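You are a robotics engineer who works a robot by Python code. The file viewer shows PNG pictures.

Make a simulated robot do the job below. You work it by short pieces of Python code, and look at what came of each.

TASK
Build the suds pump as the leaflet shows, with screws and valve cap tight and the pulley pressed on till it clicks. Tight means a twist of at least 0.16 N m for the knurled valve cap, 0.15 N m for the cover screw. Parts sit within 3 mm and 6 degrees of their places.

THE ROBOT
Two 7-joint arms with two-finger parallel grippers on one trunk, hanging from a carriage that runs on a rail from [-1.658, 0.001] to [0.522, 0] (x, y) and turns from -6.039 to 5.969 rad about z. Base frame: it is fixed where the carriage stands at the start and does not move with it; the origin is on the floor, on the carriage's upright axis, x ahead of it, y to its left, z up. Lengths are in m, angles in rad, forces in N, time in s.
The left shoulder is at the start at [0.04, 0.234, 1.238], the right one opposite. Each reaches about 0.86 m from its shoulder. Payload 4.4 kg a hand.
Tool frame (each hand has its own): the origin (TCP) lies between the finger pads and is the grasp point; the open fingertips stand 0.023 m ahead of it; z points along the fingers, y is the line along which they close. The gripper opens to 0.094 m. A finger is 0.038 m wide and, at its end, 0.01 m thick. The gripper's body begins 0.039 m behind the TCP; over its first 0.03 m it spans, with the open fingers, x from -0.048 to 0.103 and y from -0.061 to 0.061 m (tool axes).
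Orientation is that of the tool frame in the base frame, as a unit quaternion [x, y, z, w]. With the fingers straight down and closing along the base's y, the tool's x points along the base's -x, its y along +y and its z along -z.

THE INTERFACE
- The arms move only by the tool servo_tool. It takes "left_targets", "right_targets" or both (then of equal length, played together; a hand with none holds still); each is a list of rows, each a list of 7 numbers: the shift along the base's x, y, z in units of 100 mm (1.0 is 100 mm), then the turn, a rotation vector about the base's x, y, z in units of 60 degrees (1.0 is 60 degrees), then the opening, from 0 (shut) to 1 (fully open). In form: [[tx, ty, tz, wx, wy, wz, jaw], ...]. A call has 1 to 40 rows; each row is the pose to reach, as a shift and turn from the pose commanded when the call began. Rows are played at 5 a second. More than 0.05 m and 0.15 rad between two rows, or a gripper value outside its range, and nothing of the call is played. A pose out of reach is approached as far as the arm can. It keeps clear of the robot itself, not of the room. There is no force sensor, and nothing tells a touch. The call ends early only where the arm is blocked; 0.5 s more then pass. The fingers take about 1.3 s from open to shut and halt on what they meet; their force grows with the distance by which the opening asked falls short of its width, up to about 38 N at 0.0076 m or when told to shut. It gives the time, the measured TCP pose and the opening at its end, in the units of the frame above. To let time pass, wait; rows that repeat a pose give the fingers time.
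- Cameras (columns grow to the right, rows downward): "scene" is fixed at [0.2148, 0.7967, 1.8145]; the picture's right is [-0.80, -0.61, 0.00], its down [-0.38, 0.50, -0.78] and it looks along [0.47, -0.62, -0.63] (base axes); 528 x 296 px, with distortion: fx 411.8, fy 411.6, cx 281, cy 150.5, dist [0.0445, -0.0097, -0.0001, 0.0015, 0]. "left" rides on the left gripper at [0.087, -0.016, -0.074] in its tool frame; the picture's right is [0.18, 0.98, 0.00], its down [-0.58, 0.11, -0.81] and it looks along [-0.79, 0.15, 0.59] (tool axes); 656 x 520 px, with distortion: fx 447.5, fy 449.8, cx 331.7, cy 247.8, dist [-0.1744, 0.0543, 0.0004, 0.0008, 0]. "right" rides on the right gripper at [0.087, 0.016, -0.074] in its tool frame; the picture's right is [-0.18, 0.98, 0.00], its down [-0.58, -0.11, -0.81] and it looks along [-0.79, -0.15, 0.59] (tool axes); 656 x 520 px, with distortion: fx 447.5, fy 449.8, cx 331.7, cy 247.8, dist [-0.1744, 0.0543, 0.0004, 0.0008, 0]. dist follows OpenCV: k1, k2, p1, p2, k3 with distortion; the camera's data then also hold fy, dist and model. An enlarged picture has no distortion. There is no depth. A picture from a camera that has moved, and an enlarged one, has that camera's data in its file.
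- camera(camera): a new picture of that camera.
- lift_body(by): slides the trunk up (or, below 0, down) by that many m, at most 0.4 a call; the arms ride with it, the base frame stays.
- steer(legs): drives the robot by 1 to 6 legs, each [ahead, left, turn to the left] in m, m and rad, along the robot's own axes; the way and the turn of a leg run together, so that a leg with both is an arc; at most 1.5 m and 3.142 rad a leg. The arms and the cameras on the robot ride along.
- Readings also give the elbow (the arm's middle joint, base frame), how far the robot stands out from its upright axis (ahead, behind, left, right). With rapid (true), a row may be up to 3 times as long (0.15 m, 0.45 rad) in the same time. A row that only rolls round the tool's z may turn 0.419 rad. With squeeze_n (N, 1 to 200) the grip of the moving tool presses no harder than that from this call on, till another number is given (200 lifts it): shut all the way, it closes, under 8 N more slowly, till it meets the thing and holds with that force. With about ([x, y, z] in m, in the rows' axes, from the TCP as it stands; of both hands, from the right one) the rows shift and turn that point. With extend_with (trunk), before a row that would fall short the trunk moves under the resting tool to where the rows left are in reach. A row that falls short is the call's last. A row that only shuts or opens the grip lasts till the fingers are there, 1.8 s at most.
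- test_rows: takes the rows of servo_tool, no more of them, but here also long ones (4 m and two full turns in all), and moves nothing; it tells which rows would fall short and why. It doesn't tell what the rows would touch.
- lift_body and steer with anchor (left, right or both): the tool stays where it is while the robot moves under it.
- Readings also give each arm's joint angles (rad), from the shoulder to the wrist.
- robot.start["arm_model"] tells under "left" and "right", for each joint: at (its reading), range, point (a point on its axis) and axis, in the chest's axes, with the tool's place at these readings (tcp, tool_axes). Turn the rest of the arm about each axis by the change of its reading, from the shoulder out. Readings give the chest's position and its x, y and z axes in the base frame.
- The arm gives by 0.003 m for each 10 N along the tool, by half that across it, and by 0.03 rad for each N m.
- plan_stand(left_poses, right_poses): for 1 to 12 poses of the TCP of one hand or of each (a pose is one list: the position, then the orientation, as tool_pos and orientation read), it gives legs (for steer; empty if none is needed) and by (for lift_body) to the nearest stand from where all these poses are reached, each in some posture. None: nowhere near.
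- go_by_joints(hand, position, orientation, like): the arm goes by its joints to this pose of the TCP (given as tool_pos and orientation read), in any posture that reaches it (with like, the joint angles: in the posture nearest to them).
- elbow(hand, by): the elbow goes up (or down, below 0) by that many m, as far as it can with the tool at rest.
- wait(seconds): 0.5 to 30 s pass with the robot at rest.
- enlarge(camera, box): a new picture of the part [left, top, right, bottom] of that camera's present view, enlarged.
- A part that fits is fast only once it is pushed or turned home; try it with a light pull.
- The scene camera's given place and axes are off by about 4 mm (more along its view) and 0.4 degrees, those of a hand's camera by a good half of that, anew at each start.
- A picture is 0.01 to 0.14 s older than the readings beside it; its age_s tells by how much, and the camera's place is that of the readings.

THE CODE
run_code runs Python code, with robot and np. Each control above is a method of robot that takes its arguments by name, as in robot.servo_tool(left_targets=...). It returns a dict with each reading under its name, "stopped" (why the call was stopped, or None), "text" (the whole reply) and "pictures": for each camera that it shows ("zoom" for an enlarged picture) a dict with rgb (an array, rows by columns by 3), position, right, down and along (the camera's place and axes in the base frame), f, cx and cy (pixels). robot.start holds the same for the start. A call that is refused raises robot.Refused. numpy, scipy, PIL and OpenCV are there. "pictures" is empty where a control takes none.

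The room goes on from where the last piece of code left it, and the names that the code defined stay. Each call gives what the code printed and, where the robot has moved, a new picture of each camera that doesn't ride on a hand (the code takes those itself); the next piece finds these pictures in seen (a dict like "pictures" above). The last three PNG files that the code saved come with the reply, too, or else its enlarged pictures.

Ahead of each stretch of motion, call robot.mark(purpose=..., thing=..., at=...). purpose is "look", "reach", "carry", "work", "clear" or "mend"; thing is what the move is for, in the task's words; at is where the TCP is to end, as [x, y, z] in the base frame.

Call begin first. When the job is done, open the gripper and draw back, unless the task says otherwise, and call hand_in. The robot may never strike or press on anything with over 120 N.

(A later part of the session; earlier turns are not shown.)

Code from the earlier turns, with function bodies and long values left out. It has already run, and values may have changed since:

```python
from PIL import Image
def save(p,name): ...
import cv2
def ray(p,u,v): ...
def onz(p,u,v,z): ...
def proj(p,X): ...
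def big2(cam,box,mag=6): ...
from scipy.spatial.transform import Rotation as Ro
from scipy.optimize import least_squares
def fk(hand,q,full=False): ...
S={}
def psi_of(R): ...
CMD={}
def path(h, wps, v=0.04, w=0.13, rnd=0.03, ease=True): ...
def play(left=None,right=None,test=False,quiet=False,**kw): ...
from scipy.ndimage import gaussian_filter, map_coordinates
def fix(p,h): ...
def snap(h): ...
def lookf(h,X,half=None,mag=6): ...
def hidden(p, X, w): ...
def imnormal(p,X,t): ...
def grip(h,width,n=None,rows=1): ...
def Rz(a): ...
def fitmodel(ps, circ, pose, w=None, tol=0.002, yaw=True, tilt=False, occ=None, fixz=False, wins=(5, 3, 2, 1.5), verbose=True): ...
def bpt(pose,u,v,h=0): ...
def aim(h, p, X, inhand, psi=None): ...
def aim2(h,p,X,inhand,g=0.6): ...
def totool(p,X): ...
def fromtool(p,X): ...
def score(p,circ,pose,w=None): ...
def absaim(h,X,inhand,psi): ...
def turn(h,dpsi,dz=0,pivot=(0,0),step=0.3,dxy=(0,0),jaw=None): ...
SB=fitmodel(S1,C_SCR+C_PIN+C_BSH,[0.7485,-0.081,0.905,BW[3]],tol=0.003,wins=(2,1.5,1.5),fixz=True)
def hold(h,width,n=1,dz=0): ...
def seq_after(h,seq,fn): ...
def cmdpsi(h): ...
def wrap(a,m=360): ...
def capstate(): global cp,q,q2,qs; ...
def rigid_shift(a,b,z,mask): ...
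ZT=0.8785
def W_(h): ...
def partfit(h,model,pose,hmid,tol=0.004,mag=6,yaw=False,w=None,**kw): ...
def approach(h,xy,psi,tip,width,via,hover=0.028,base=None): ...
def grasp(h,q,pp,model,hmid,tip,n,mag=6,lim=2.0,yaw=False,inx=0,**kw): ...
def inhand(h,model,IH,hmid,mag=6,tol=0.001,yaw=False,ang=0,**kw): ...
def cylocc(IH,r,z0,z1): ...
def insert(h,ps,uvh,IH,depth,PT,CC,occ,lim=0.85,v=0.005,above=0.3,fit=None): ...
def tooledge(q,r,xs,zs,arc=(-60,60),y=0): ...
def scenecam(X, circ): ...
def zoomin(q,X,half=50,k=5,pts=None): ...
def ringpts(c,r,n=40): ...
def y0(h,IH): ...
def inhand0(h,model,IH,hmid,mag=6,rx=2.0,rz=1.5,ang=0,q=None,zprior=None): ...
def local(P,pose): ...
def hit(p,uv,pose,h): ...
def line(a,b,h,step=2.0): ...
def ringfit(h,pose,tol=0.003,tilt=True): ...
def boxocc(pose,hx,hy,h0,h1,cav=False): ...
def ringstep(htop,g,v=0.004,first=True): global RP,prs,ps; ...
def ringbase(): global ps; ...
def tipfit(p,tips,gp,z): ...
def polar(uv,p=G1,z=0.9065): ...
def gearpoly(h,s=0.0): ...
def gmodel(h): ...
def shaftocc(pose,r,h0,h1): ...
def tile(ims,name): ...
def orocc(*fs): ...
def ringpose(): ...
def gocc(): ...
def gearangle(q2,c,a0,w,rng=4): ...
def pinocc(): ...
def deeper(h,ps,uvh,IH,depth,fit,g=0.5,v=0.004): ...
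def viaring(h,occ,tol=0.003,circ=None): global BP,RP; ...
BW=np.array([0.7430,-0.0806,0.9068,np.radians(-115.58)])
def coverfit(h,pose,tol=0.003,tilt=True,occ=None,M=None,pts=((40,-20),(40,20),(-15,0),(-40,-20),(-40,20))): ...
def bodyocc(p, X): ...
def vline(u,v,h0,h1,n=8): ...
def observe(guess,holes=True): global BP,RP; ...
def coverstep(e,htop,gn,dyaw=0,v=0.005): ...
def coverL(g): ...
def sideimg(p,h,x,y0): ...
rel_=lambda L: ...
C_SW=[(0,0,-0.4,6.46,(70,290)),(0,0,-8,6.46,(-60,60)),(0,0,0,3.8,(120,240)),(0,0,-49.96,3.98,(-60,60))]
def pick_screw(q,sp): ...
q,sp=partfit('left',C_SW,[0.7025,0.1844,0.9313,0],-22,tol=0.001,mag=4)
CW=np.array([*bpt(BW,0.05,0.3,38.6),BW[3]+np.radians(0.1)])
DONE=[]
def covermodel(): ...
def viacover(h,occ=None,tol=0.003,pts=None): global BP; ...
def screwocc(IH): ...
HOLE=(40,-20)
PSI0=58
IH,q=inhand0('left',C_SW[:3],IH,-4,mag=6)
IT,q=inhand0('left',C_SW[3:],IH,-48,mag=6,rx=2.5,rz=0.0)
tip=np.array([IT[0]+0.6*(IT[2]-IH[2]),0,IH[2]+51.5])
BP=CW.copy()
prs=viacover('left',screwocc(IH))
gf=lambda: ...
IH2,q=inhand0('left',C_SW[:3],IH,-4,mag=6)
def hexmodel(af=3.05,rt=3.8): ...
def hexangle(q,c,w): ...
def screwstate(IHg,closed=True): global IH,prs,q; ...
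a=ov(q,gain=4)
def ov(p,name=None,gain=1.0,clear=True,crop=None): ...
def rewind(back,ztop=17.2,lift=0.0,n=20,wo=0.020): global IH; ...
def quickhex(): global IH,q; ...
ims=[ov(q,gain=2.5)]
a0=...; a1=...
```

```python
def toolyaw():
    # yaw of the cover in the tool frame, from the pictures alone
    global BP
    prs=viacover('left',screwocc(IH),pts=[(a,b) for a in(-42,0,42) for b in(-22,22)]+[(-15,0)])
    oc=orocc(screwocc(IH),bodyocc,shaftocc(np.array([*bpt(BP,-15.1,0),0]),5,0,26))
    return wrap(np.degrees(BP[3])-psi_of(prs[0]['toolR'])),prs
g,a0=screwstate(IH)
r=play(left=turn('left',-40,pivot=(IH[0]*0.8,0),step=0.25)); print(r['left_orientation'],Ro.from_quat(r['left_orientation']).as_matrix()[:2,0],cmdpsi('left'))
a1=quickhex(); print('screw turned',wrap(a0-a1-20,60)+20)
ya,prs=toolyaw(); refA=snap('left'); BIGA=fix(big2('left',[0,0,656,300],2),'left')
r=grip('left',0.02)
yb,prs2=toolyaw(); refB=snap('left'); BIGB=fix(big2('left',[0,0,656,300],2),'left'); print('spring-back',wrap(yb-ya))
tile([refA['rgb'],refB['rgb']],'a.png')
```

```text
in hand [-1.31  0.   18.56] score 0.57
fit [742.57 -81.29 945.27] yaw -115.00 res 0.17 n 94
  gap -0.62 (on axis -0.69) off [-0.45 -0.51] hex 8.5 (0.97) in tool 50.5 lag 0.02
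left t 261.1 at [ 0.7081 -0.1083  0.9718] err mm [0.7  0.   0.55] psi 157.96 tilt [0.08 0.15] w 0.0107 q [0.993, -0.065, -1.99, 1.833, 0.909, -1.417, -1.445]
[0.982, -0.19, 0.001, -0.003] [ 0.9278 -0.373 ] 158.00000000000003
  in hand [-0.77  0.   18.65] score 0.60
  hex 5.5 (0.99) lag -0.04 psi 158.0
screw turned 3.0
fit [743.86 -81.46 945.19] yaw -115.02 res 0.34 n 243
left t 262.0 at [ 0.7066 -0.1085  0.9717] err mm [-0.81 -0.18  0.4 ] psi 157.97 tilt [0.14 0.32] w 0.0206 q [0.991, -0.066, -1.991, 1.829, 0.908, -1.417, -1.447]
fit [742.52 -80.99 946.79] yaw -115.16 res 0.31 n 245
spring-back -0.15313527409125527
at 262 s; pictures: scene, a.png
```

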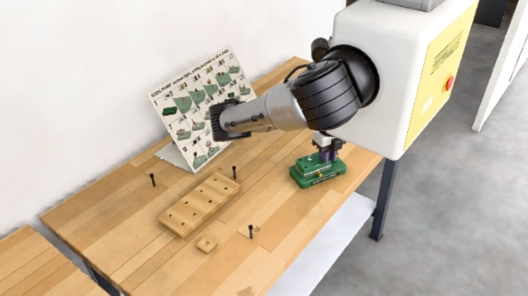

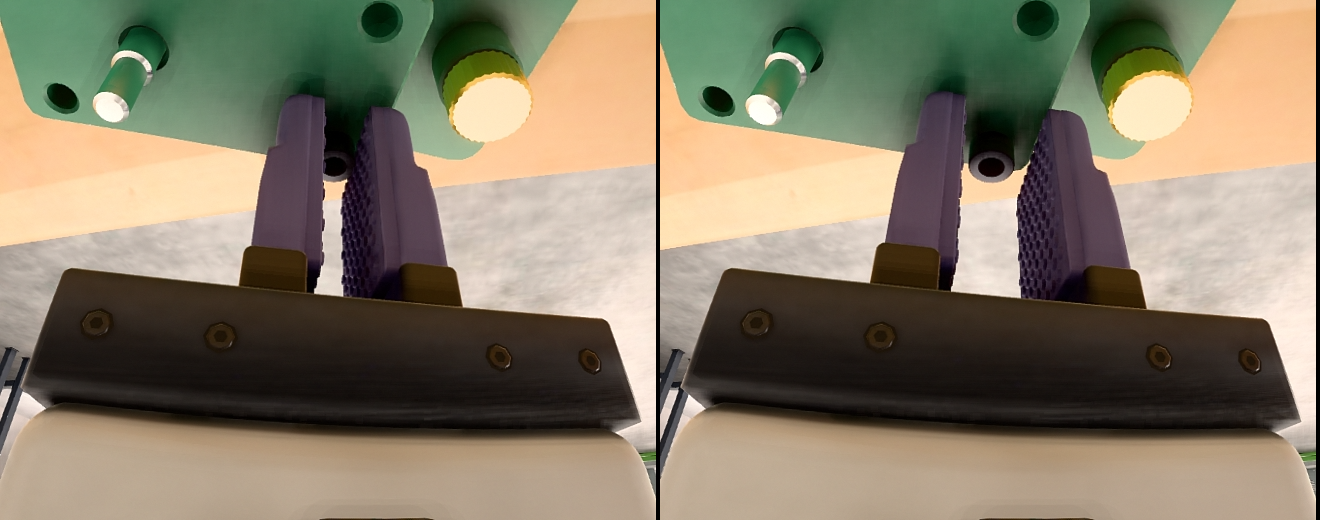

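```python
def relpose(A,B,masks,show=None):
    # camera motion between two enlarged mosaics from the same hand; masks: list of (polygon in raw px, plane z)
    ga,gb=[cv2.GaussianBlur(np.log(cv2.cvtColor(p['rgb'],cv2.COLOR_RGB2GRAY).astype(np.float32)+5),(0,0),1.2) for p in(A,B)]
    hp=lambda g:np.clip((g-cv2.GaussianBlur(g,(0,0),12))*900+128,0,255).astype(np.uint8)
    ga,gb=hp(ga),hp(gb); Xs=[];U=[]; vis=A['rgb'].copy()
    for mk,z in masks:
        pts=cv2.goodFeaturesToTrack(ga,120,0.02,10,mask=mk,blockSize=9)
        if pts is None: continue
        nx,st,er=cv2.calcOpticalFlowPyrLK(ga,gb,pts,None,winSize=(25,25),maxLevel=2); bk,_,_=cv2.calcOpticalFlowPyrLK(gb,ga,nx,None,winSize=(25,25),maxLevel=2)
        for a,b,c,s in zip(pts[:,0],nx[:,0],bk[:,0],st[:,0]):
            if s and np.hypot(*(a-c))<0.3: Xs.append(onz(A,*a,z)); U.append(b); cv2.arrowedLine(vis,tuple(a.astype(int)),tuple((a+(b-a)*5).astype(int)),(255,0,0),1)
    Xs=np.array(Xs);U=np.array(U)
    def f(x):
        R=Ro.from_rotvec(x[:3]).as_matrix(); q=dict(B); q.update(position=A['position']+x[3:],right=R@A['right'],down=R@A['down'],along=R@A['along']); return (proj(q,Xs)-U).ravel()
    s=least_squares(f,np.zeros(6),loss='cauchy',f_scale=0.3,x_scale=1e-3); J=s.jac; cov=np.linalg.inv(J.T@J)*0.3**2
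    print('rot deg',np.round(np.degrees(s.x[:3]),3),'+-',np.round(np.degrees(np.sqrt(np.diag(cov)[:3])),3),'shift mm',np.round(s.x[3:]*1000,2),'n',len(U),'res %.2f'%np.median(np.abs(s.fun)))
    if show: Image.fromarray(vis).save(show)
    return s.x
def polymask(P,raw,poly):
    pts=np.array([proj(P,ray(raw,u,v)[0]+ray(raw,u,v)[1]) for u,v in poly]).astype(np.int32); m=np.zeros(P['rgb'].shape[:2],np.uint8); cv2.fillPoly(m,[pts],255); return m
ms=[(polymask(BIGA,refA,[(465,182),(640,165),(640,290),(480,285)]),0.0),(polymask(BIGA,refA,[(20,252),(235,215),(225,268),(70,260)]),0.0),
    (polymask(BIGA,refA,[(35,75),(95,75),(85,115),(45,112)]),CW[2]),(polymask(BIGA,refA,[(355,5),(410,5),(410,50),(355,50)]),CW[2]),(polymask(BIGA,refA,[(440,70),(540,70),(540,140),(440,135)]),BW[2]+0.03),(polymask(BIGA,refA,[(90,90),(135,90),(135,125),(90,125)]),BW[2]+0.064)]
x=relpose(BIGA,BIGB,ms,'a.png')
```

```text
rot deg [ 0.076 -0.01  -0.732] +- [0.005 0.003 0.004] shift mm [-1.24 -1.65 -1.22] n 202 res 0.27
at 262 s; pictures: a.png
```

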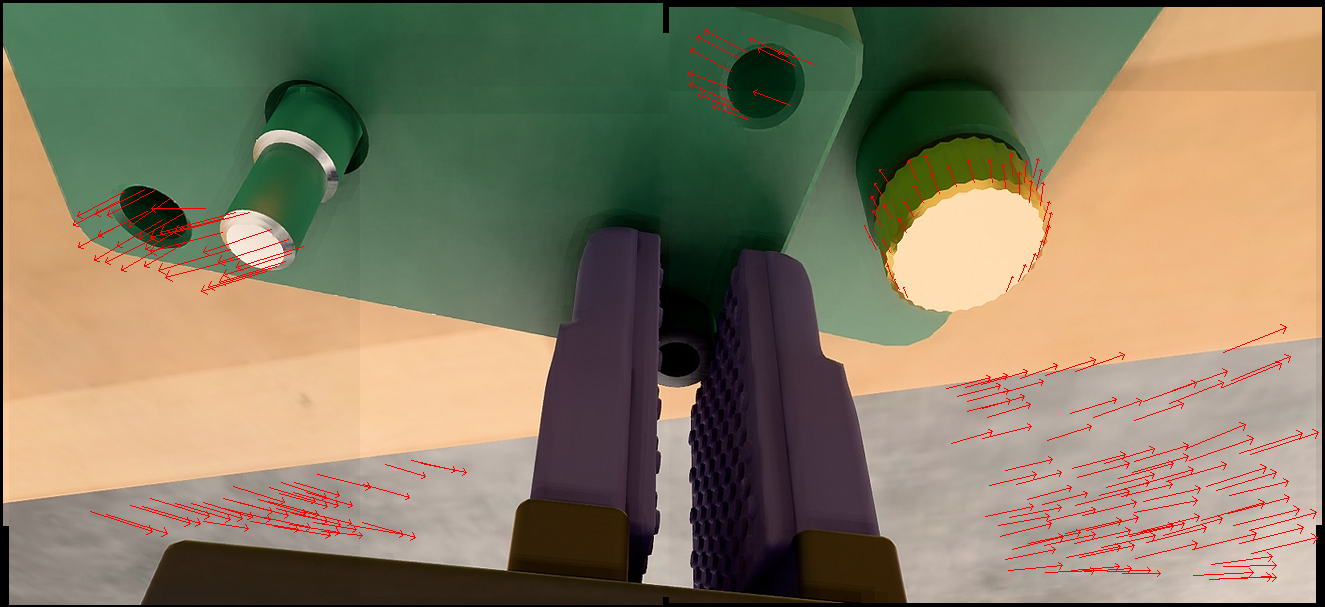

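```python
M=[(40,20,-1,4.36,'far'),(40,20,0,5.35,'all'),(-40,-20,-1,4.36,'far'),(-40,-20,0,5.35,'all'),line((-45,-28),(25,-28),0),line((51,0),(51,22),0),line((-51,-22),(-51,10),0)]
ims=[]
for P_,g0 in((prs,[0.7435,-0.0812,0.9455]),(prs2,[0.7425,-0.081,0.9465])):
    for p in P_: p['_ov']=[]
    g=fitmodel(P_,M,[*g0,np.radians(-115.5)],w=0.02,tol=0.002,wins=(6,4,3,2,1.5))
    g=fitmodel(P_,M,g,w=0.02,tol=0,wins=(3,2,1.5),tilt=True)
    print(psi_of(P_[0]['toolR']),[p['age_s'] for p in P_])
    for p in P_: p['_ov']=p['_ov'][:1]
    ims+=[ov(P_[0],gain=1.3),ov(P_[-2],gain=1.3)]
print(psi_of(BIGA['toolR']),psi_of(BIGB['toolR']))
qa,qb=[0.993,-0.065,-1.99,1.833,0.909,-1.417,-1.445],[0.991,-0.066,-1.991,1.829,0.908,-1.417,-1.447]
print(psi_of(fk('left',qa)[1]),psi_of(fk('left',qb)[1]))
tile(ims[:2],'a.png'); tile(ims[2:],'b.png')
```

```text
fit [743.23 -81.58 945.3 ] yaw -115.90 res 0.23 n 206
fit [743.21 -81.52 945.43] yaw -115.89 res 0.20 n 206 tilt [-0.01  0.24]
157.95829249872375 [0.079, 0.079, 0.079, 0.079, 0.079]
fit [742.31 -80.7  946.47] yaw -115.21 res 0.22 n 200
fit [742.35 -80.7  946.54] yaw -115.17 res 0.22 n 200 tilt [0.   0.08]
157.96842574793354 [0.078, 0.078, 0.078, 0.078, 0.078]
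157.95829249872375 157.96842574793354
158.16547988257489 158.14105811723934
at 262 s; pictures: a.png, b.png
```

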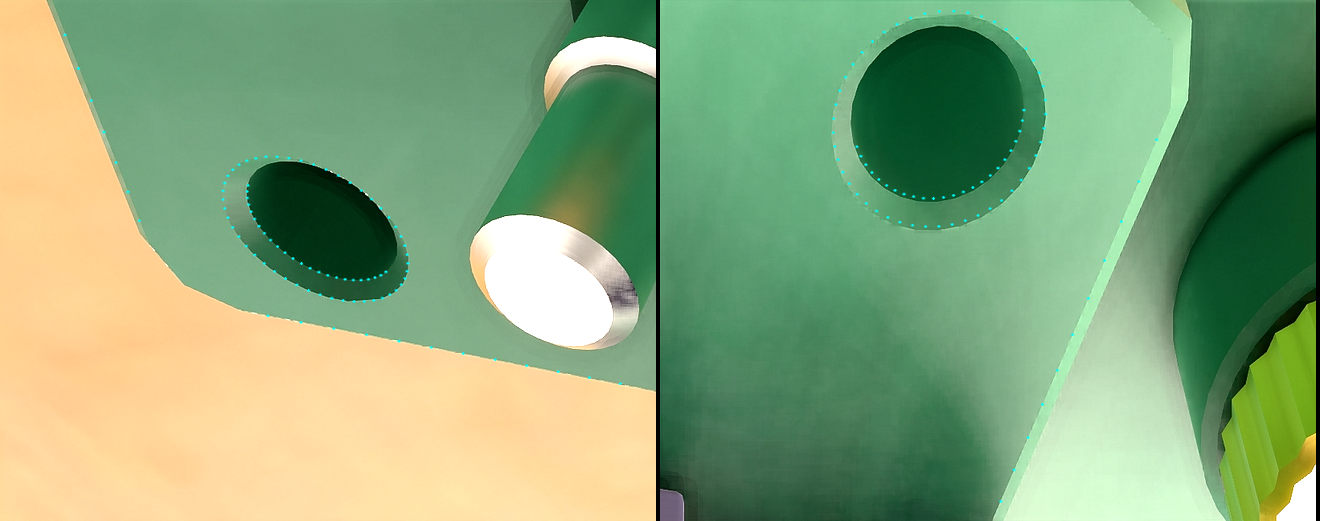

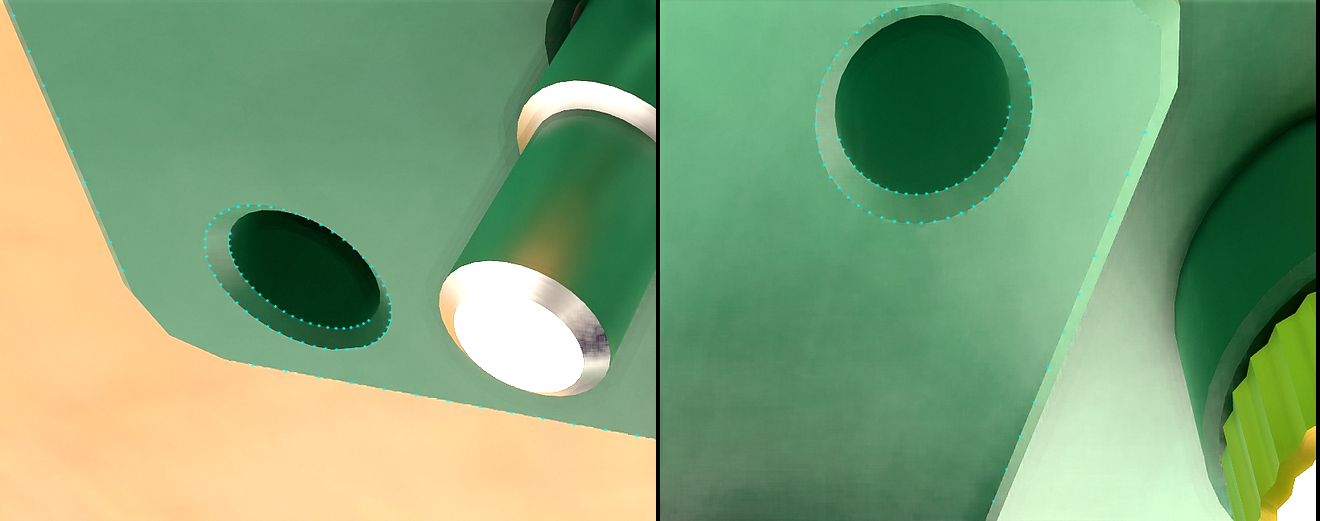

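```python
DONE.append((40,-20))
def go_screw(xy,psi,via):
    global q,sp
    robot.mark(purpose='reach',thing='cover screw',at=[xy[0],xy[1],0.948])
    tg=absaim('left',[xy[0],xy[1],ZT],[0,0,23+46],psi)+[0,0,0.028]
    sq=path('left',via+[(tg+[0,0,0.015],psi,0.026),(tg,psi,0.026)]); play(left=sq,test=True); play(left=sq)
    q,sp=partfit('left',C_SW,[xy[0],xy[1],0.9308,0],-22,tol=0.005,mag=4)
    if score(q,C_SW,sp,W_('left'))<0.65: ov(q,'a.png',gain=1.8); raise RuntimeError('fit')
P0=CMD['left'][0]
go_screw((0.7355,0.2462),58,[(P0+[0,0,0.04],-195,None),((0.725,0.0,1.02),-110,None),((0.733,0.15,1.01),-10,0.026)])
ov(q,'a.png',gain=1.8)
```

```text
every row is in reach
left t 269.9 at [0.7337 0.2469 0.9765] err mm [-0.4   0.13  0.26] psi 58.06 tilt [-0.07 -0.14] w 0.0255 q [-0.051, 0.897, -0.764, 2.311, 0.559, -1.566, 2.023]
fit [735.65 245.21 932.16] yaw 0.00 res 0.18 n 90
  in tool [ 0.3  -2.55 44.3 ] score 0.82
at 270 s; pictures: scene, a.png
```

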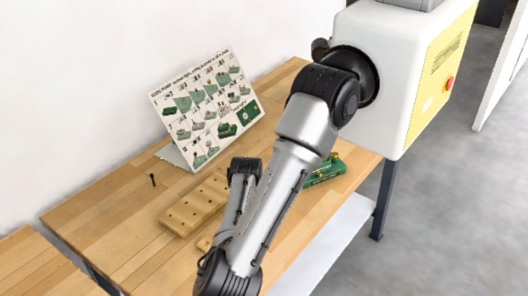

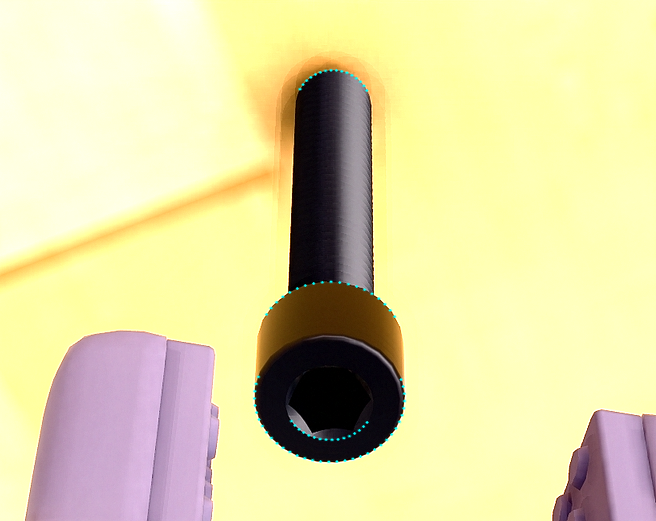

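```python
def pick_screw(q,sp,n=20):
    tg=aim('left',q,sp[:3],[0,0,16.8]); P0=CMD['left'][0]
    play(left=path('left',[((tg[0],tg[1],P0[2]-0.012),None,None),(tg,None,0.022)],v=0.014),quiet=True)
    q,sp=partfit('left',C_SW,sp,-24,tol=0.002,mag=4); e=totool(q,sp)*1000; a=ov(q,gain=1.8)
    if not(abs(e[0])<1.6 and abs(e[1])<1.3 and 14.8<e[2]<18.6):
        print('correcting'); play(left=path('left',[(aim2('left',q,sp[:3],[0,0,16.8],0.7),None,None)]),quiet=True)
        q,sp=partfit('left',C_SW,sp,-24,tol=0.002,mag=4); e=totool(q,sp)*1000; a=ov(q,gain=1.8)
        assert abs(e[0])<2 and abs(e[1])<1.6 and 14.3<e[2]<19
    grip('left',0,n)
    IH,q=inhand0('left',C_SW[:3],[e[0],0,e[2]],-4,mag=6); b=ov(q,gain=1.8)
    IT,q=inhand0('left',C_SW[3:],IH,-48,mag=6,rx=2.5,rz=0.0); tile([a,b,ov(q,gain=1.8)],'a.png'); return IH,IT
def carry_screw(via):
    global IH,IT,tip,BP,prs,q
    robot.mark(purpose='carry',thing='cover screw',at=[float(x) for x in bpt(CW,*HOLE,31)])
    tip=np.array([IT[0],0,IH[2]+51.5]); tg=absaim('left',bpt(CW,*HOLE,4),tip,PSI0)
    sq=path('left',via+[(tg+[0,0.006,0.016],PSI0,None),(tg,PSI0,None)]); play(left=sq,test=True); play(left=sq)
    IH,q=inhand0('left',C_SW[:3],IH,-4,mag=6); IT,q=inhand0('left',C_SW[3:],IH,-48,mag=6,rx=2.5,rz=0.0); tip=np.array([IT[0]+0.6*(IT[2]-IH[2]),0,IH[2]+51.5])
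    BP=CW.copy(); prs=viacover('left',screwocc(IH)); e=totool(prs[0],bpt(BP,*HOLE))*1000-tip; print(e); return e
CW=np.array([0.7432,-0.0811,0.9452,np.radians(-115.5)])
IH,IT=pick_screw(q,sp,10)
HOLE=(-40,20); P0=CMD['left'][0]
e=carry_screw([(P0+[0.002,-0.002,0.03],None,None),((0.765,0.10,1.025),None,None)])
tile([ov(q,gain=1.3),snap('left')['rgb']],'b.png')
```

```text
fit [735.43 245.01 932.38] yaw 0.00 res 0.12 n 85
  in tool [ 0.26  1.14 16.62] score 0.76
left t 272.7 at [0.7366 0.2446 0.949 ] err mm [ 0.5  -0.48  0.28] psi 57.89 tilt [-0.04 -0.13] w 0.0123 q [-0.058, 0.862, -0.784, 2.229, 0.522, -1.511, 1.991]
  in hand [ 0.38  0.   16.54] score 0.61
  in hand [ 0.01  0.   16.34] score 0.29
every row is in reach
left t 275.2 at [ 0.779  -0.0531  1.0172] err mm [ 1.87 -0.11 -0.7 ] psi 57.91 tilt [-0.04 -0.02] w 0.0122 q [0.51, 0.143, -1.29, 1.953, 0.565, -1.913, 2.471]
  in hand [ 0.39  0.   16.55] score 0.61
  in hand [-0.04  0.   16.35] score 0.23
fit [743.45 -80.43 945.62] yaw -115.39 res 0.19 n 287
[0.0522 0.3374 3.575 ]
at 275 s; pictures: scene, a.png, b.png
```

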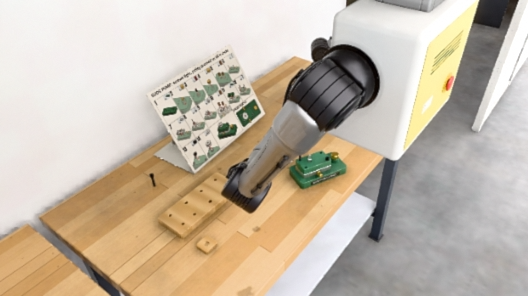

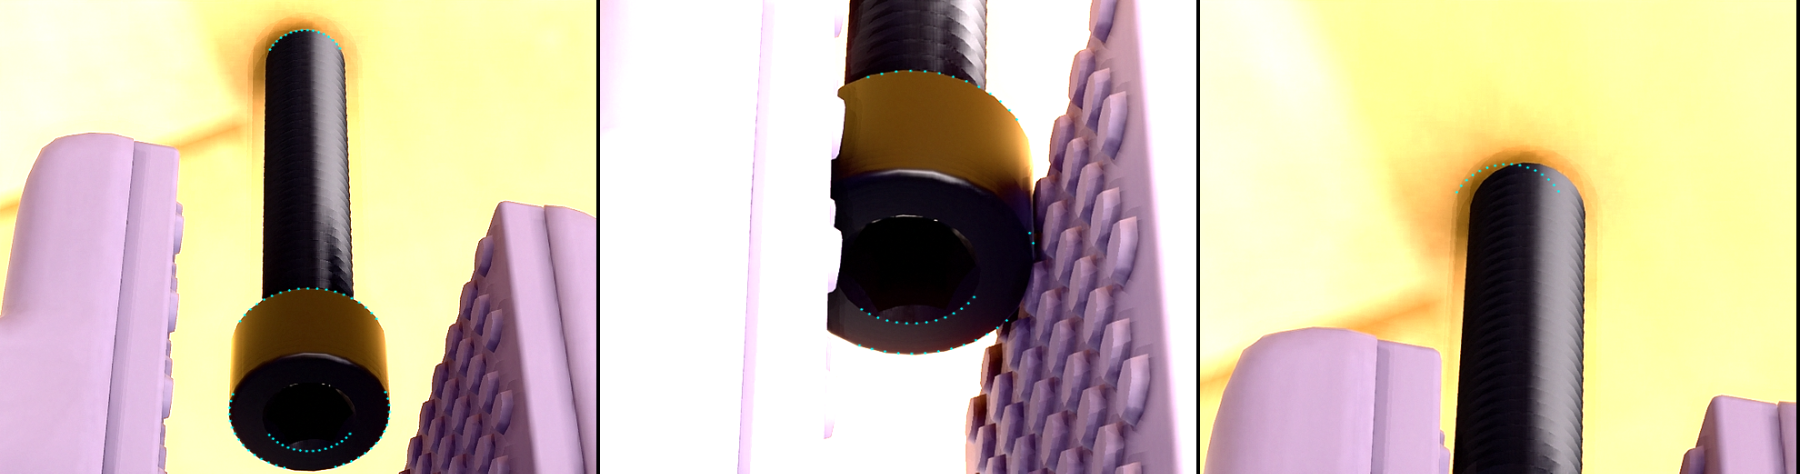

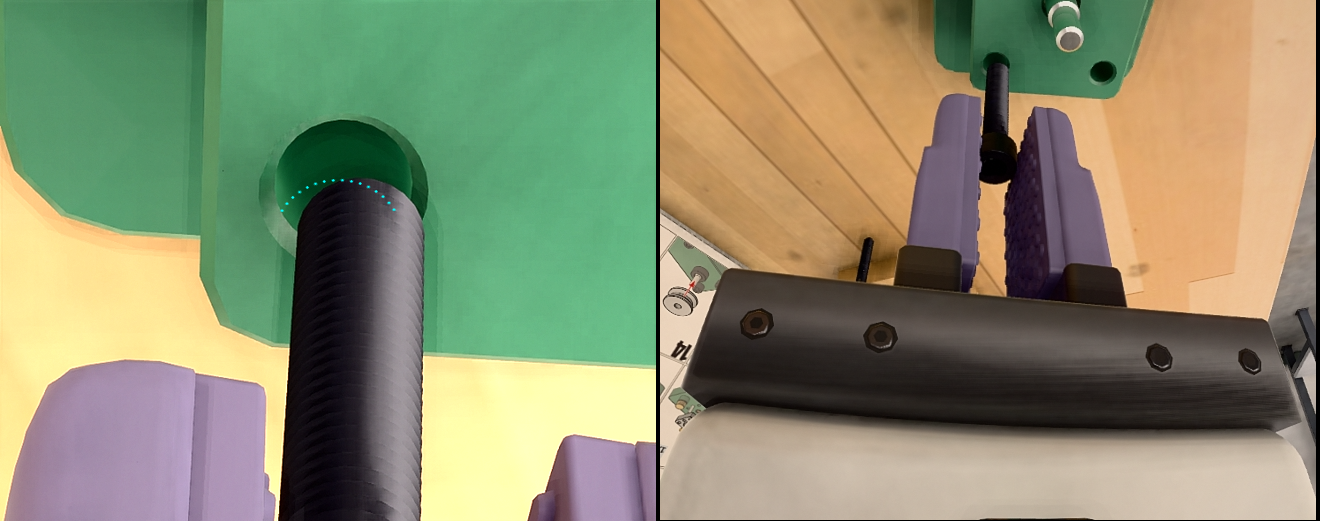

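```python
raw=snap('left'); save(raw,'a.png')
q=lookf('left',fromtool(raw,[0,0,45]),mag=4); 
ax=np.array([fromtool(q,[0.2,0,z]) for z in np.arange(16,70,2)]); q['_ov']=[proj(q,ax)]
ov(q,'b.png',gain=1.8)
print(CMD['left'][0],cmdpsi('left'),IH,tip)
prs=viacover('left',screwocc(IH)); print(totool(prs[0],bpt(BP,*HOLE))*1000)
# free fit of tip
qq=lookf('left',fromtool(raw,[0,1.2,64]),mag=6)
pp=fitmodel(qq,C_SW[3:],[*fromtool(qq,[0,1.2,16.55]),0],w=W_('left'),tol=0.001,yaw=False,fixz=True); print(totool(qq,pp)*1000); ov(qq,'c.png',gain=1.8)
```

```text
[ 0.7771 -0.053   1.0179] 58.00000000000001 [ 0.395   0.     16.5501] [-0.155   0.     68.0501]
fit [743.45 -80.44 945.63] yaw -115.39 res 0.19 n 286
[-0.0946  0.3363 71.6142]
fit [ 777.68  -52.6  1000.69] yaw -0.00 res 0.09 n 20
[ 0.2367  1.3397 16.5502]
at 275 s; pictures: a.png, b.png, c.png
```

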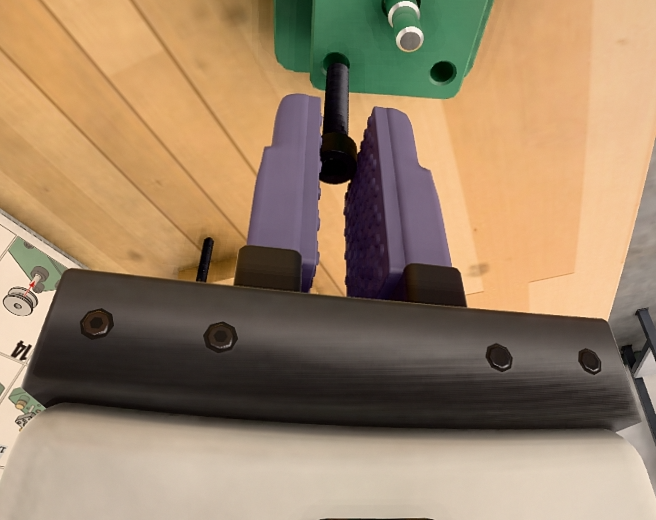

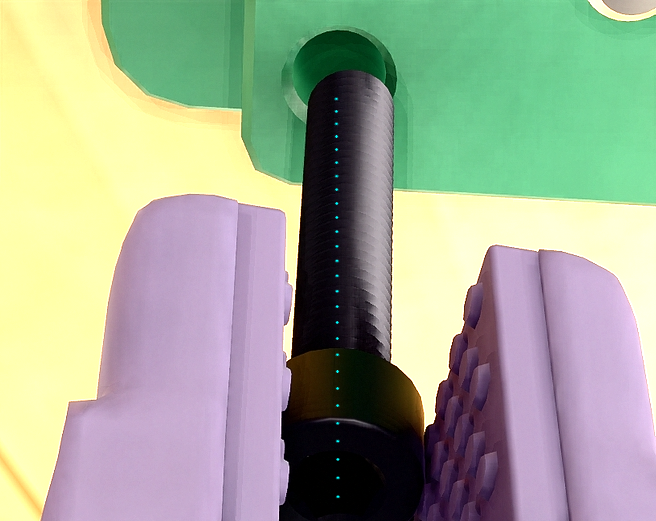

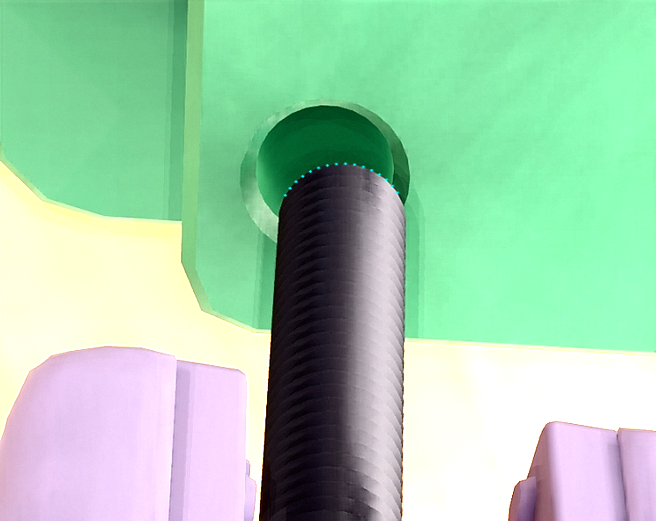

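```python
gf=lambda: viacover('left',screwocc(IH))
def tipmeas(y0=0.0):
    raw=snap('left'); qq=lookf('left',fromtool(raw,[0,y0,IH[2]+48]),mag=6)
    pp=fitmodel(qq,C_SW[3:],[*fromtool(qq,[IH[0],y0,IH[2]]),0],w=W_('left'),tol=0.0018,yaw=False,fixz=True,verbose=False); e=totool(qq,pp)*1000
    return np.array([e[0],e[1],IH[2]+51.5]),qq
def moveto(h,p,X,pt,g=0.8,v=0.005,quiet=True):
    tg=aim2(h,p,X,pt,g); P0=CMD[h][0]
    play(**{h:path(h,[((tg[0],tg[1],max(tg[2],(tg[2]+P0[2])/2)),None,None),(tg,None,None)],v=v)},quiet=quiet)
tip=np.array([0.1,1.3,68.05])
robot.mark(purpose='carry',thing='cover screw',at=[float(x) for x in bpt(CW,*HOLE,30)])
moveto('left',prs[0],bpt(BP,*HOLE),tip+[0,0,0.3],0.9,v=0.004)
prs=gf(); e=totool(prs[0],bpt(BP,*HOLE))*1000-tip; print(e)
raw=snap('left'); q=lookf('left',fromtool(raw,[0,0,60]),mag=6); ov(q,'a.png',gain=1.8)
```

```text
fit [742.9  -80.28 945.22] yaw -115.42 res 0.20 n 291
[-0.5594 -0.4863  0.8346]
at 276 s; pictures: scene, a.png
```

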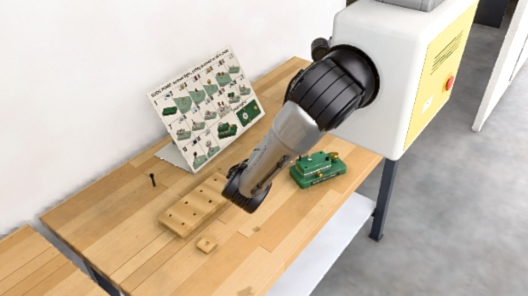

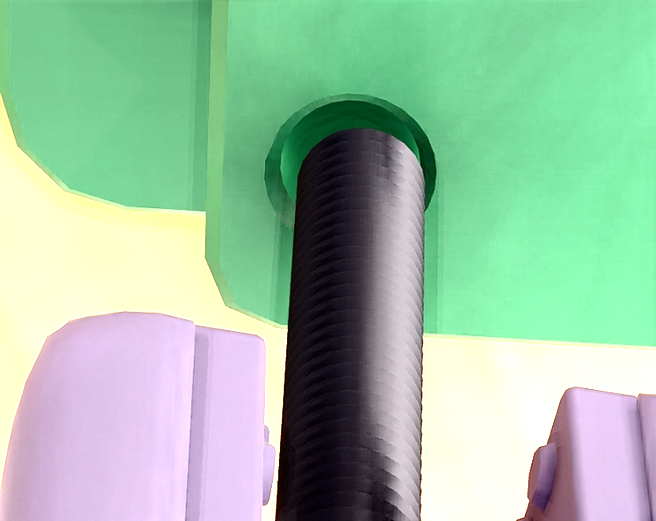

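```python
h='left'
t1=aim2(h,prs[0],bpt(BP,*HOLE),tip-[0,0,5],0.7); t2=aim2(h,prs[0],bpt(BP,*HOLE),[0.2,0.6,tip[2]-30],0.7)
play(left=path(h,[(t1,None,None),(t2,None,None)],v=0.007,rnd=0.002))
IH,q=inhand0('left',C_SW[:3],IH,-4,mag=6)
prs=gf(); e=totool(prs[0],bpt(BP,*HOLE))*1000; print(e, 'depth',IH[2]+51.5-e[2])
ov(q,'a.png',gain=1.8)
```

```text
left t 277.6 at [ 0.7788 -0.0526  0.9835] err mm [ 0.84  0.3  -0.36] psi 58.05 tilt [-0.07 -0.06] w 0.0122 q [0.48, 0.159, -1.312, 1.883, 0.524, -1.824, 2.436]
  in hand [ 0.38  0.   16.57] score 0.62
fit [743.08 -81.04 946.2 ] yaw -115.26 res 0.27 n 146
[ 0.948   0.0301 37.279 ] depth 30.791098266198667
at 278 s; pictures: scene, a.png
```

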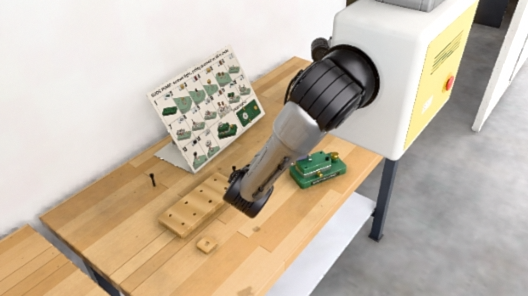

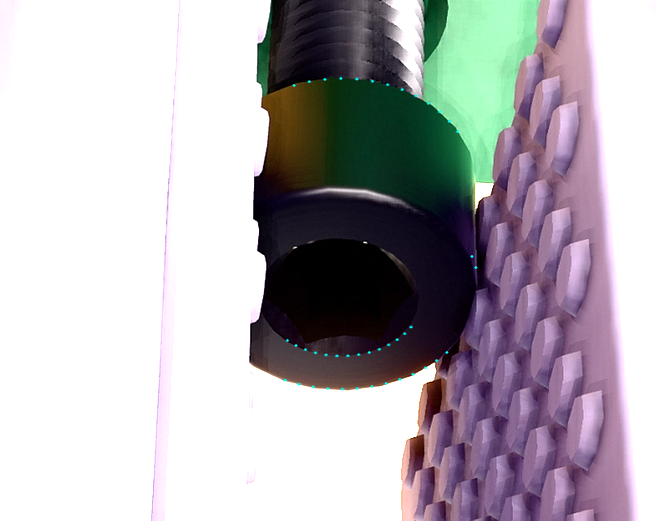

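```python
tip=np.array([0.4,0,IH[2]+51.5]); IH0=IH.copy()
ps,e=deeper('left',prs,(*HOLE,0),tip,41.8,gf)
g,a=screwstate(IH); print('slip',IH[2]-IH0[2]); ov(q,'a.png',gain=1.8)
```

```text
left t 278.9 at [ 0.7789 -0.0529  0.9751] err mm [1.1  0.15 2.25] psi 57.91 tilt [-0.07 -0.06] w 0.0124 q [0.471, 0.161, -1.318, 1.864, 0.51, -1.801, 2.428]
fit [743.61 -81.05 946.26] yaw -115.48 res 0.21 n 129
  inserted, error [  0.08  -0.3  -39.25] wanted -41.8
  in hand [ 0.16  0.   15.9 ] score 0.57
fit [743.63 -81.1  946.32] yaw -115.43 res 0.23 n 133
  gap 4.86 (on axis 5.29) off [-0.39 -0.27] hex 12.5 (0.90) in tool 14.6 lag -0.09
slip -0.6699999999999982
at 279 s; pictures: scene, a.png
```

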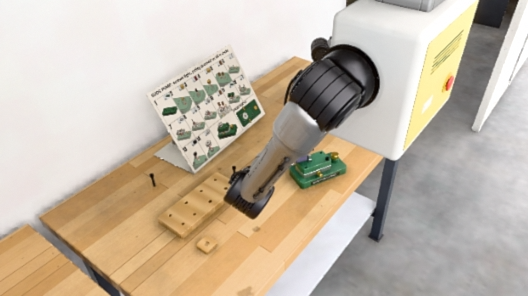

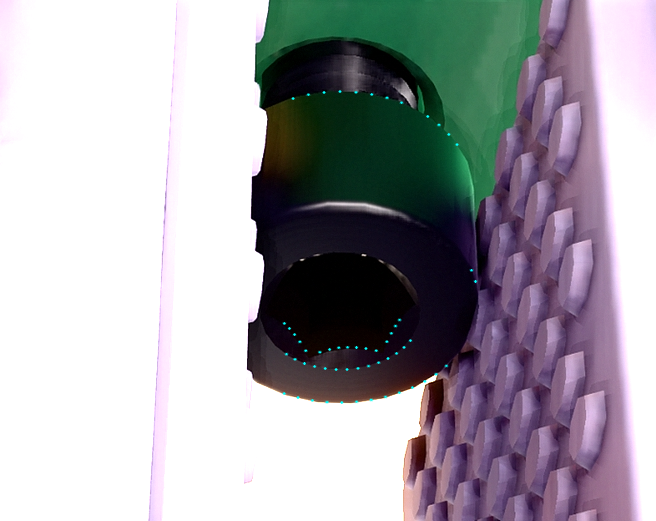

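```python
robot.mark(purpose='work',thing='cover screw',at=[float(x) for x in bpt(CW,*HOLE,25)])
play(left=turn('left',-330,dz=0.0001,pivot=(IH[0]*.8,0),step=0.38),squeeze_n=20)
g,a=screwstate(IH); im1=ov(q,gain=1.8)
rewind(330,ztop=17.5,lift=0.008)
play(left=turn('left',-330,dz=-0.00115,pivot=(IH[0]*.8,0),step=0.38))
g,a=screwstate(IH); tile([im1,ov(q,gain=1.8)],'a.png')
```

```text
left t 282.7 at [ 0.779  -0.0526  0.9727] err mm [ 1.3   0.45 -0.28] psi 87.81 tilt [0.31 0.08] w 0.0119 q [1.421, -0.115, -2.337, 1.859, 1.134, -0.927, -2.564]
  in hand [-0.07  0.   14.84] score 0.56
fit [743.8  -80.42 946.07] yaw -115.70 res 0.21 n 61
  gap 3.74 (on axis 4.25) off [-0.43 -0.26] hex 47.0 (0.71) in tool 19.2 lag -0.19
  in tool [-0.64  0.23 16.05] score 0.68
  open: hex 48.0 (0.88)
  in hand [-0.85  0.   17.57] score 0.59
left t 292.7 at [ 0.7797 -0.0539  0.973 ] err mm [ 1.49 -1.19 -1.49] psi 87.89 tilt [-0.28  0.1 ] w 0.0124 q [1.396, -0.087, -2.306, 1.857, 1.134, -0.96, -2.597]
  in hand [-0.71  0.   17.39] score 0.62
fit [744.27 -81.02 944.94] yaw -115.60 res 0.31 n 55
  gap 2.69 (on axis 3.11) off [-0.37 -0.17] hex 16.5 (0.69) in tool 48.6 lag -0.11
at 293 s; pictures: scene, a.png
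```

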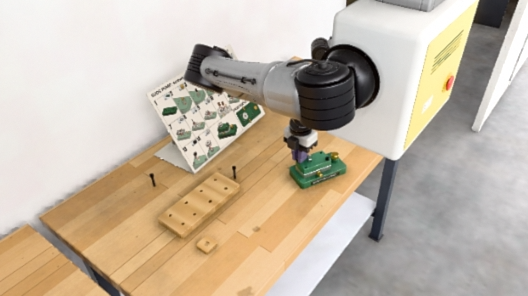

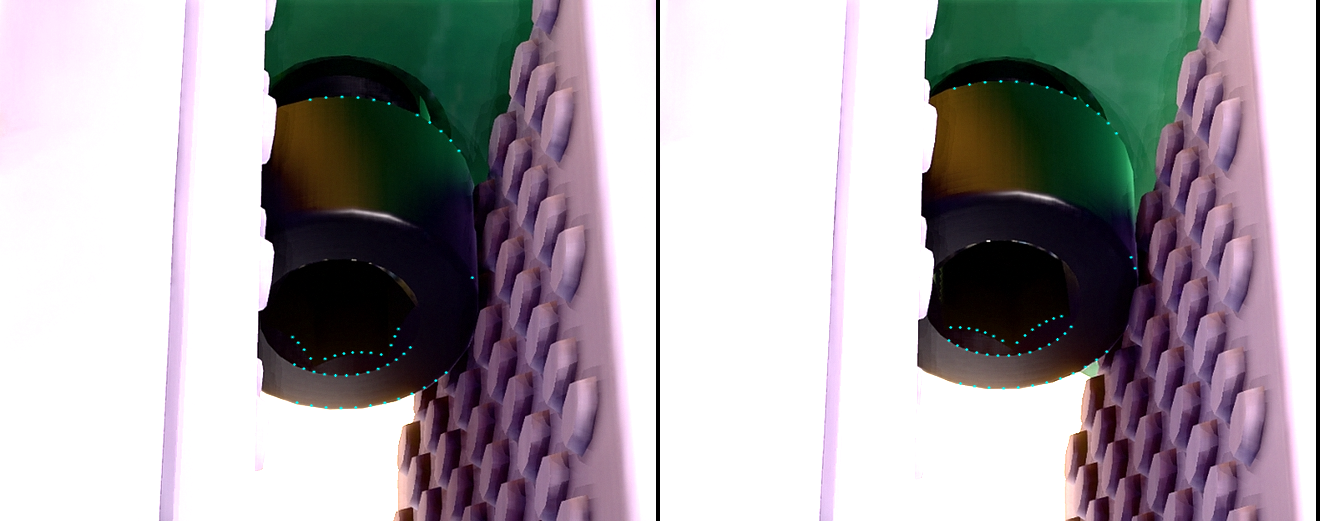

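```python
ims=[]
for zt in (17.8,18.2):
    rewind(330,ztop=zt,lift=0.008)
    play(left=turn('left',-330,dz=-0.00115,pivot=(IH[0]*.8,0),step=0.38))
    g,a=screwstate(IH); ims.append(ov(q,gain=1.8))
tile(ims,'a.png')
```

```text
in tool [ 0.47  0.15 17.77] score 0.68
  open: hex 15.5 (0.73)
  in hand [ 0.2   0.   18.36] score 0.57
left t 302.7 at [ 0.7782 -0.0527  0.9723] err mm [ 0.35 -0.4  -1.34] psi 87.88 tilt [-0.08  0.01] w 0.0109 q [1.412, -0.096, -2.318, 1.864, 1.136, -0.944, -2.583]
  in hand [ 0.1   0.   18.33] score 0.57
fit [742.59 -80.2  943.82] yaw -115.39 res 0.30 n 42
  gap 2.19 (on axis 1.92) off [0.   0.44] hex 56.5 (0.82) in tool 28.6 lag -0.12
  in tool [ 0.31  0.07 17.3 ] score 0.63
  open: hex 58.0 (0.75)
  in hand [-0.14  0.   17.87] score 0.55
left t 312.4 at [ 0.7787 -0.0529  0.9718] err mm [ 0.87 -0.36 -1.18] psi 87.99 tilt [-0.08  0.04] w 0.0124 q [1.393, -0.084, -2.3, 1.861, 1.129, -0.967, -2.595]
  in hand [-0.17  0.   17.78] score 0.54
fit [742.92 -79.89 945.46] yaw -116.58 res 0.26 n 46
  gap 0.54 (on axis 0.89) off [-0.27 -0.19] hex 27.0 (0.64) in tool 59.0 lag -0.01
at 312 s; pictures: scene, a.png
```

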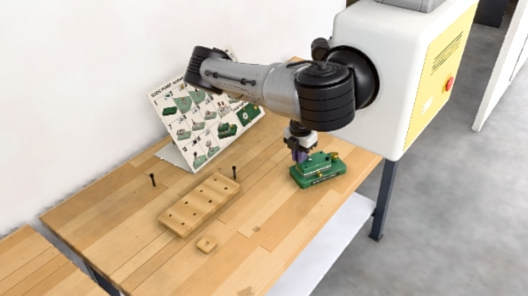

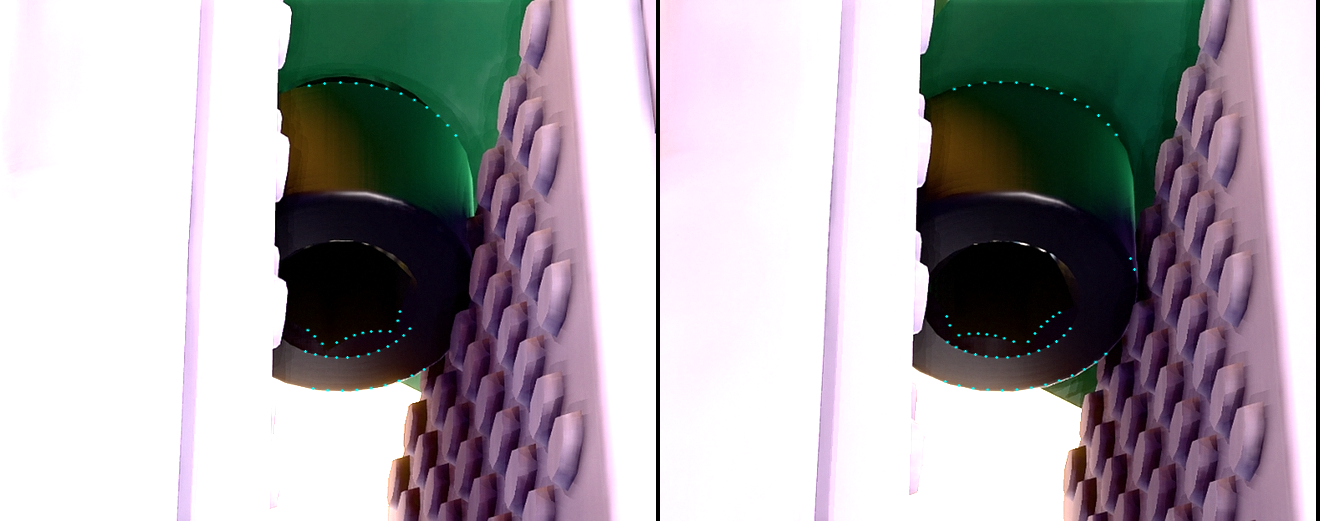

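```python
a0=rewind(330,ztop=18.2,lift=0.008,n=38)
play(left=turn('left',-200,dz=-0.0006,pivot=(IH[0]*.8,0),step=0.38))
a1=quickhex(); print('expected',(a0-200)%60,'got',a1); im1=ov(q,gain=1.8)
play(left=turn('left',-45,dz=0,pivot=(IH[0]*.8,0),step=0.3))
a2=quickhex(); print('turned',(a1-a2+10)%60-10); tile([im1,ov(q,gain=1.8)],'a.png')
```

```text
in tool [ 0.08 -0.67 18.4 ] score 0.61
  open: hex 29.0 (0.64)
  in hand [-0.27  0.   18.5 ] score 0.54
left t 320.7 at [ 0.7781 -0.0532  0.972 ] err mm [-0.3  -0.81 -0.5 ] psi -142.41 tilt [-0.38 -0.04] w 0.0113 q [1.045, 0.129, -1.929, 1.854, 0.942, -1.356, -0.592]
  in hand [-0.05  0.   18.77] score 0.61
  hex 52.5 (0.96) lag -0.41 psi -142.0
expected 9.0 got 52.5
left t 321.8 at [ 0.7792 -0.0535  0.9723] err mm [ 0.75 -1.14 -0.2 ] psi 173.15 tilt [0.16 0.18] w 0.0118 q [1.171, 0.068, -2.066, 1.855, 1.007, -1.234, -1.272]
  in hand [-1.25  0.   18.59] score 0.61
  hex 53.5 (0.99) lag 0.15 psi 173.0
turned -1.0
at 322 s; pictures: scene, a.png
```

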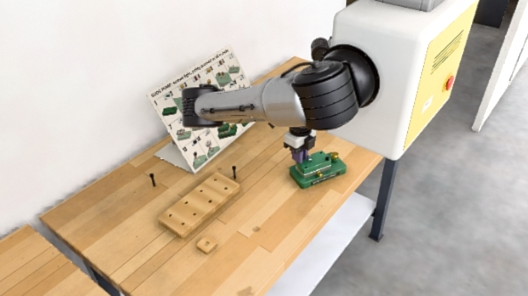

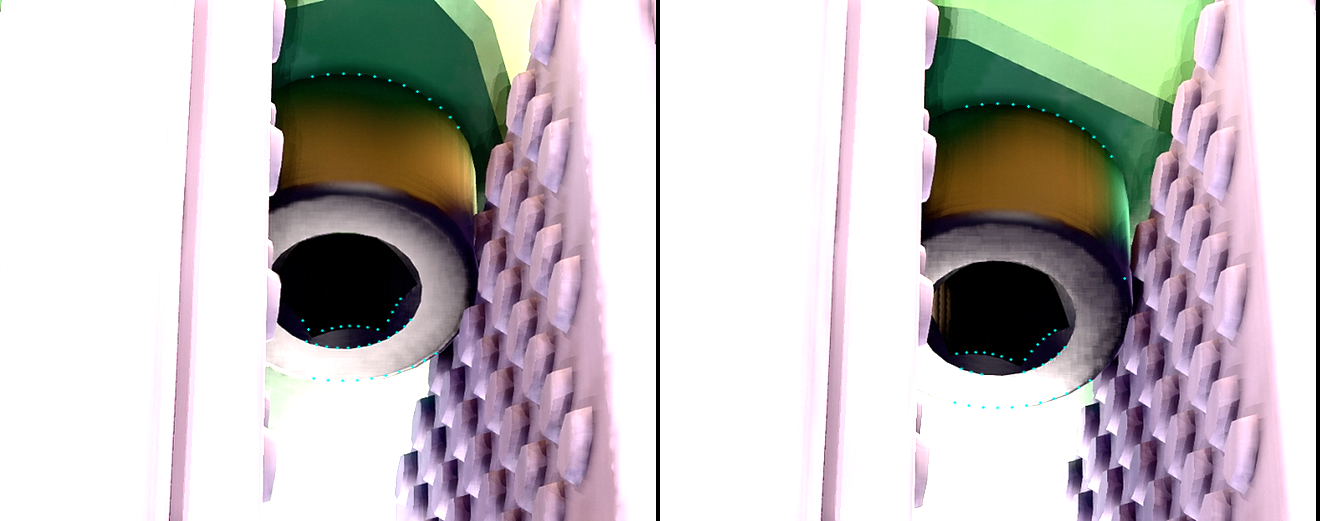

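```python
p=robot.enlarge(camera='scene',box=[140,45,280,180])['pictures']['zoom']; save(p,'b.png')
s=snap('scene')
for xy in [(0.940,0.088),(1.124,0.274)]:
    qq=lookf('scene',[*xy,ZT+0.026],mag=6); qq['_ov']=[proj(qq,np.array([[*xy,ZT+z] for z in (0,0.0515)]))]; ims.append(ov(qq))
tile(ims[-2:],'a.png')
```

```text
at 322 s; pictures: b.png, a.png
```

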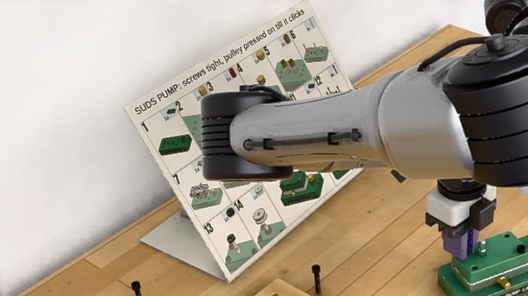

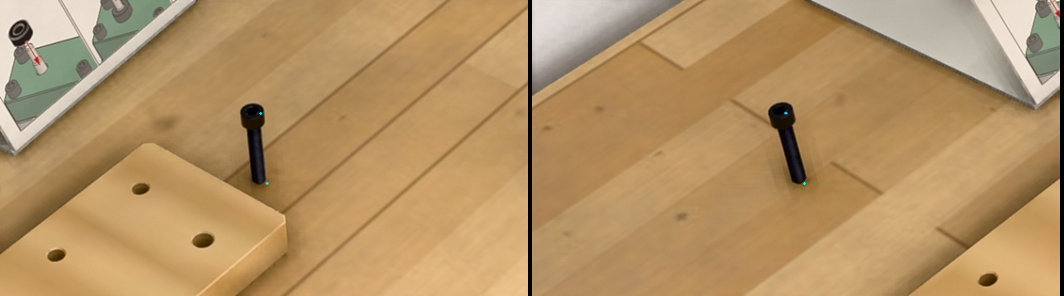

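```python
raw=snap('left'); save(raw,'a.png')
A=fix(big2('left',[60,0,620,260],3),'left'); save(A,'b.png'); rawA=raw
print(SB,BW, CMD['left'][0], S['left_joint angles'], S.get('left_elbow'))
```

```text
[ 0.7504 -0.0826  0.905  -2.0105] [ 0.743  -0.0806  0.9068 -2.0173] [ 0.7784 -0.0524  0.9725] [1.171, 0.068, -2.066, 1.855, 1.007, -1.234, -1.272] [0.8754, 0.2337, 1.2593]
at 322 s; pictures: a.png, b.png
```

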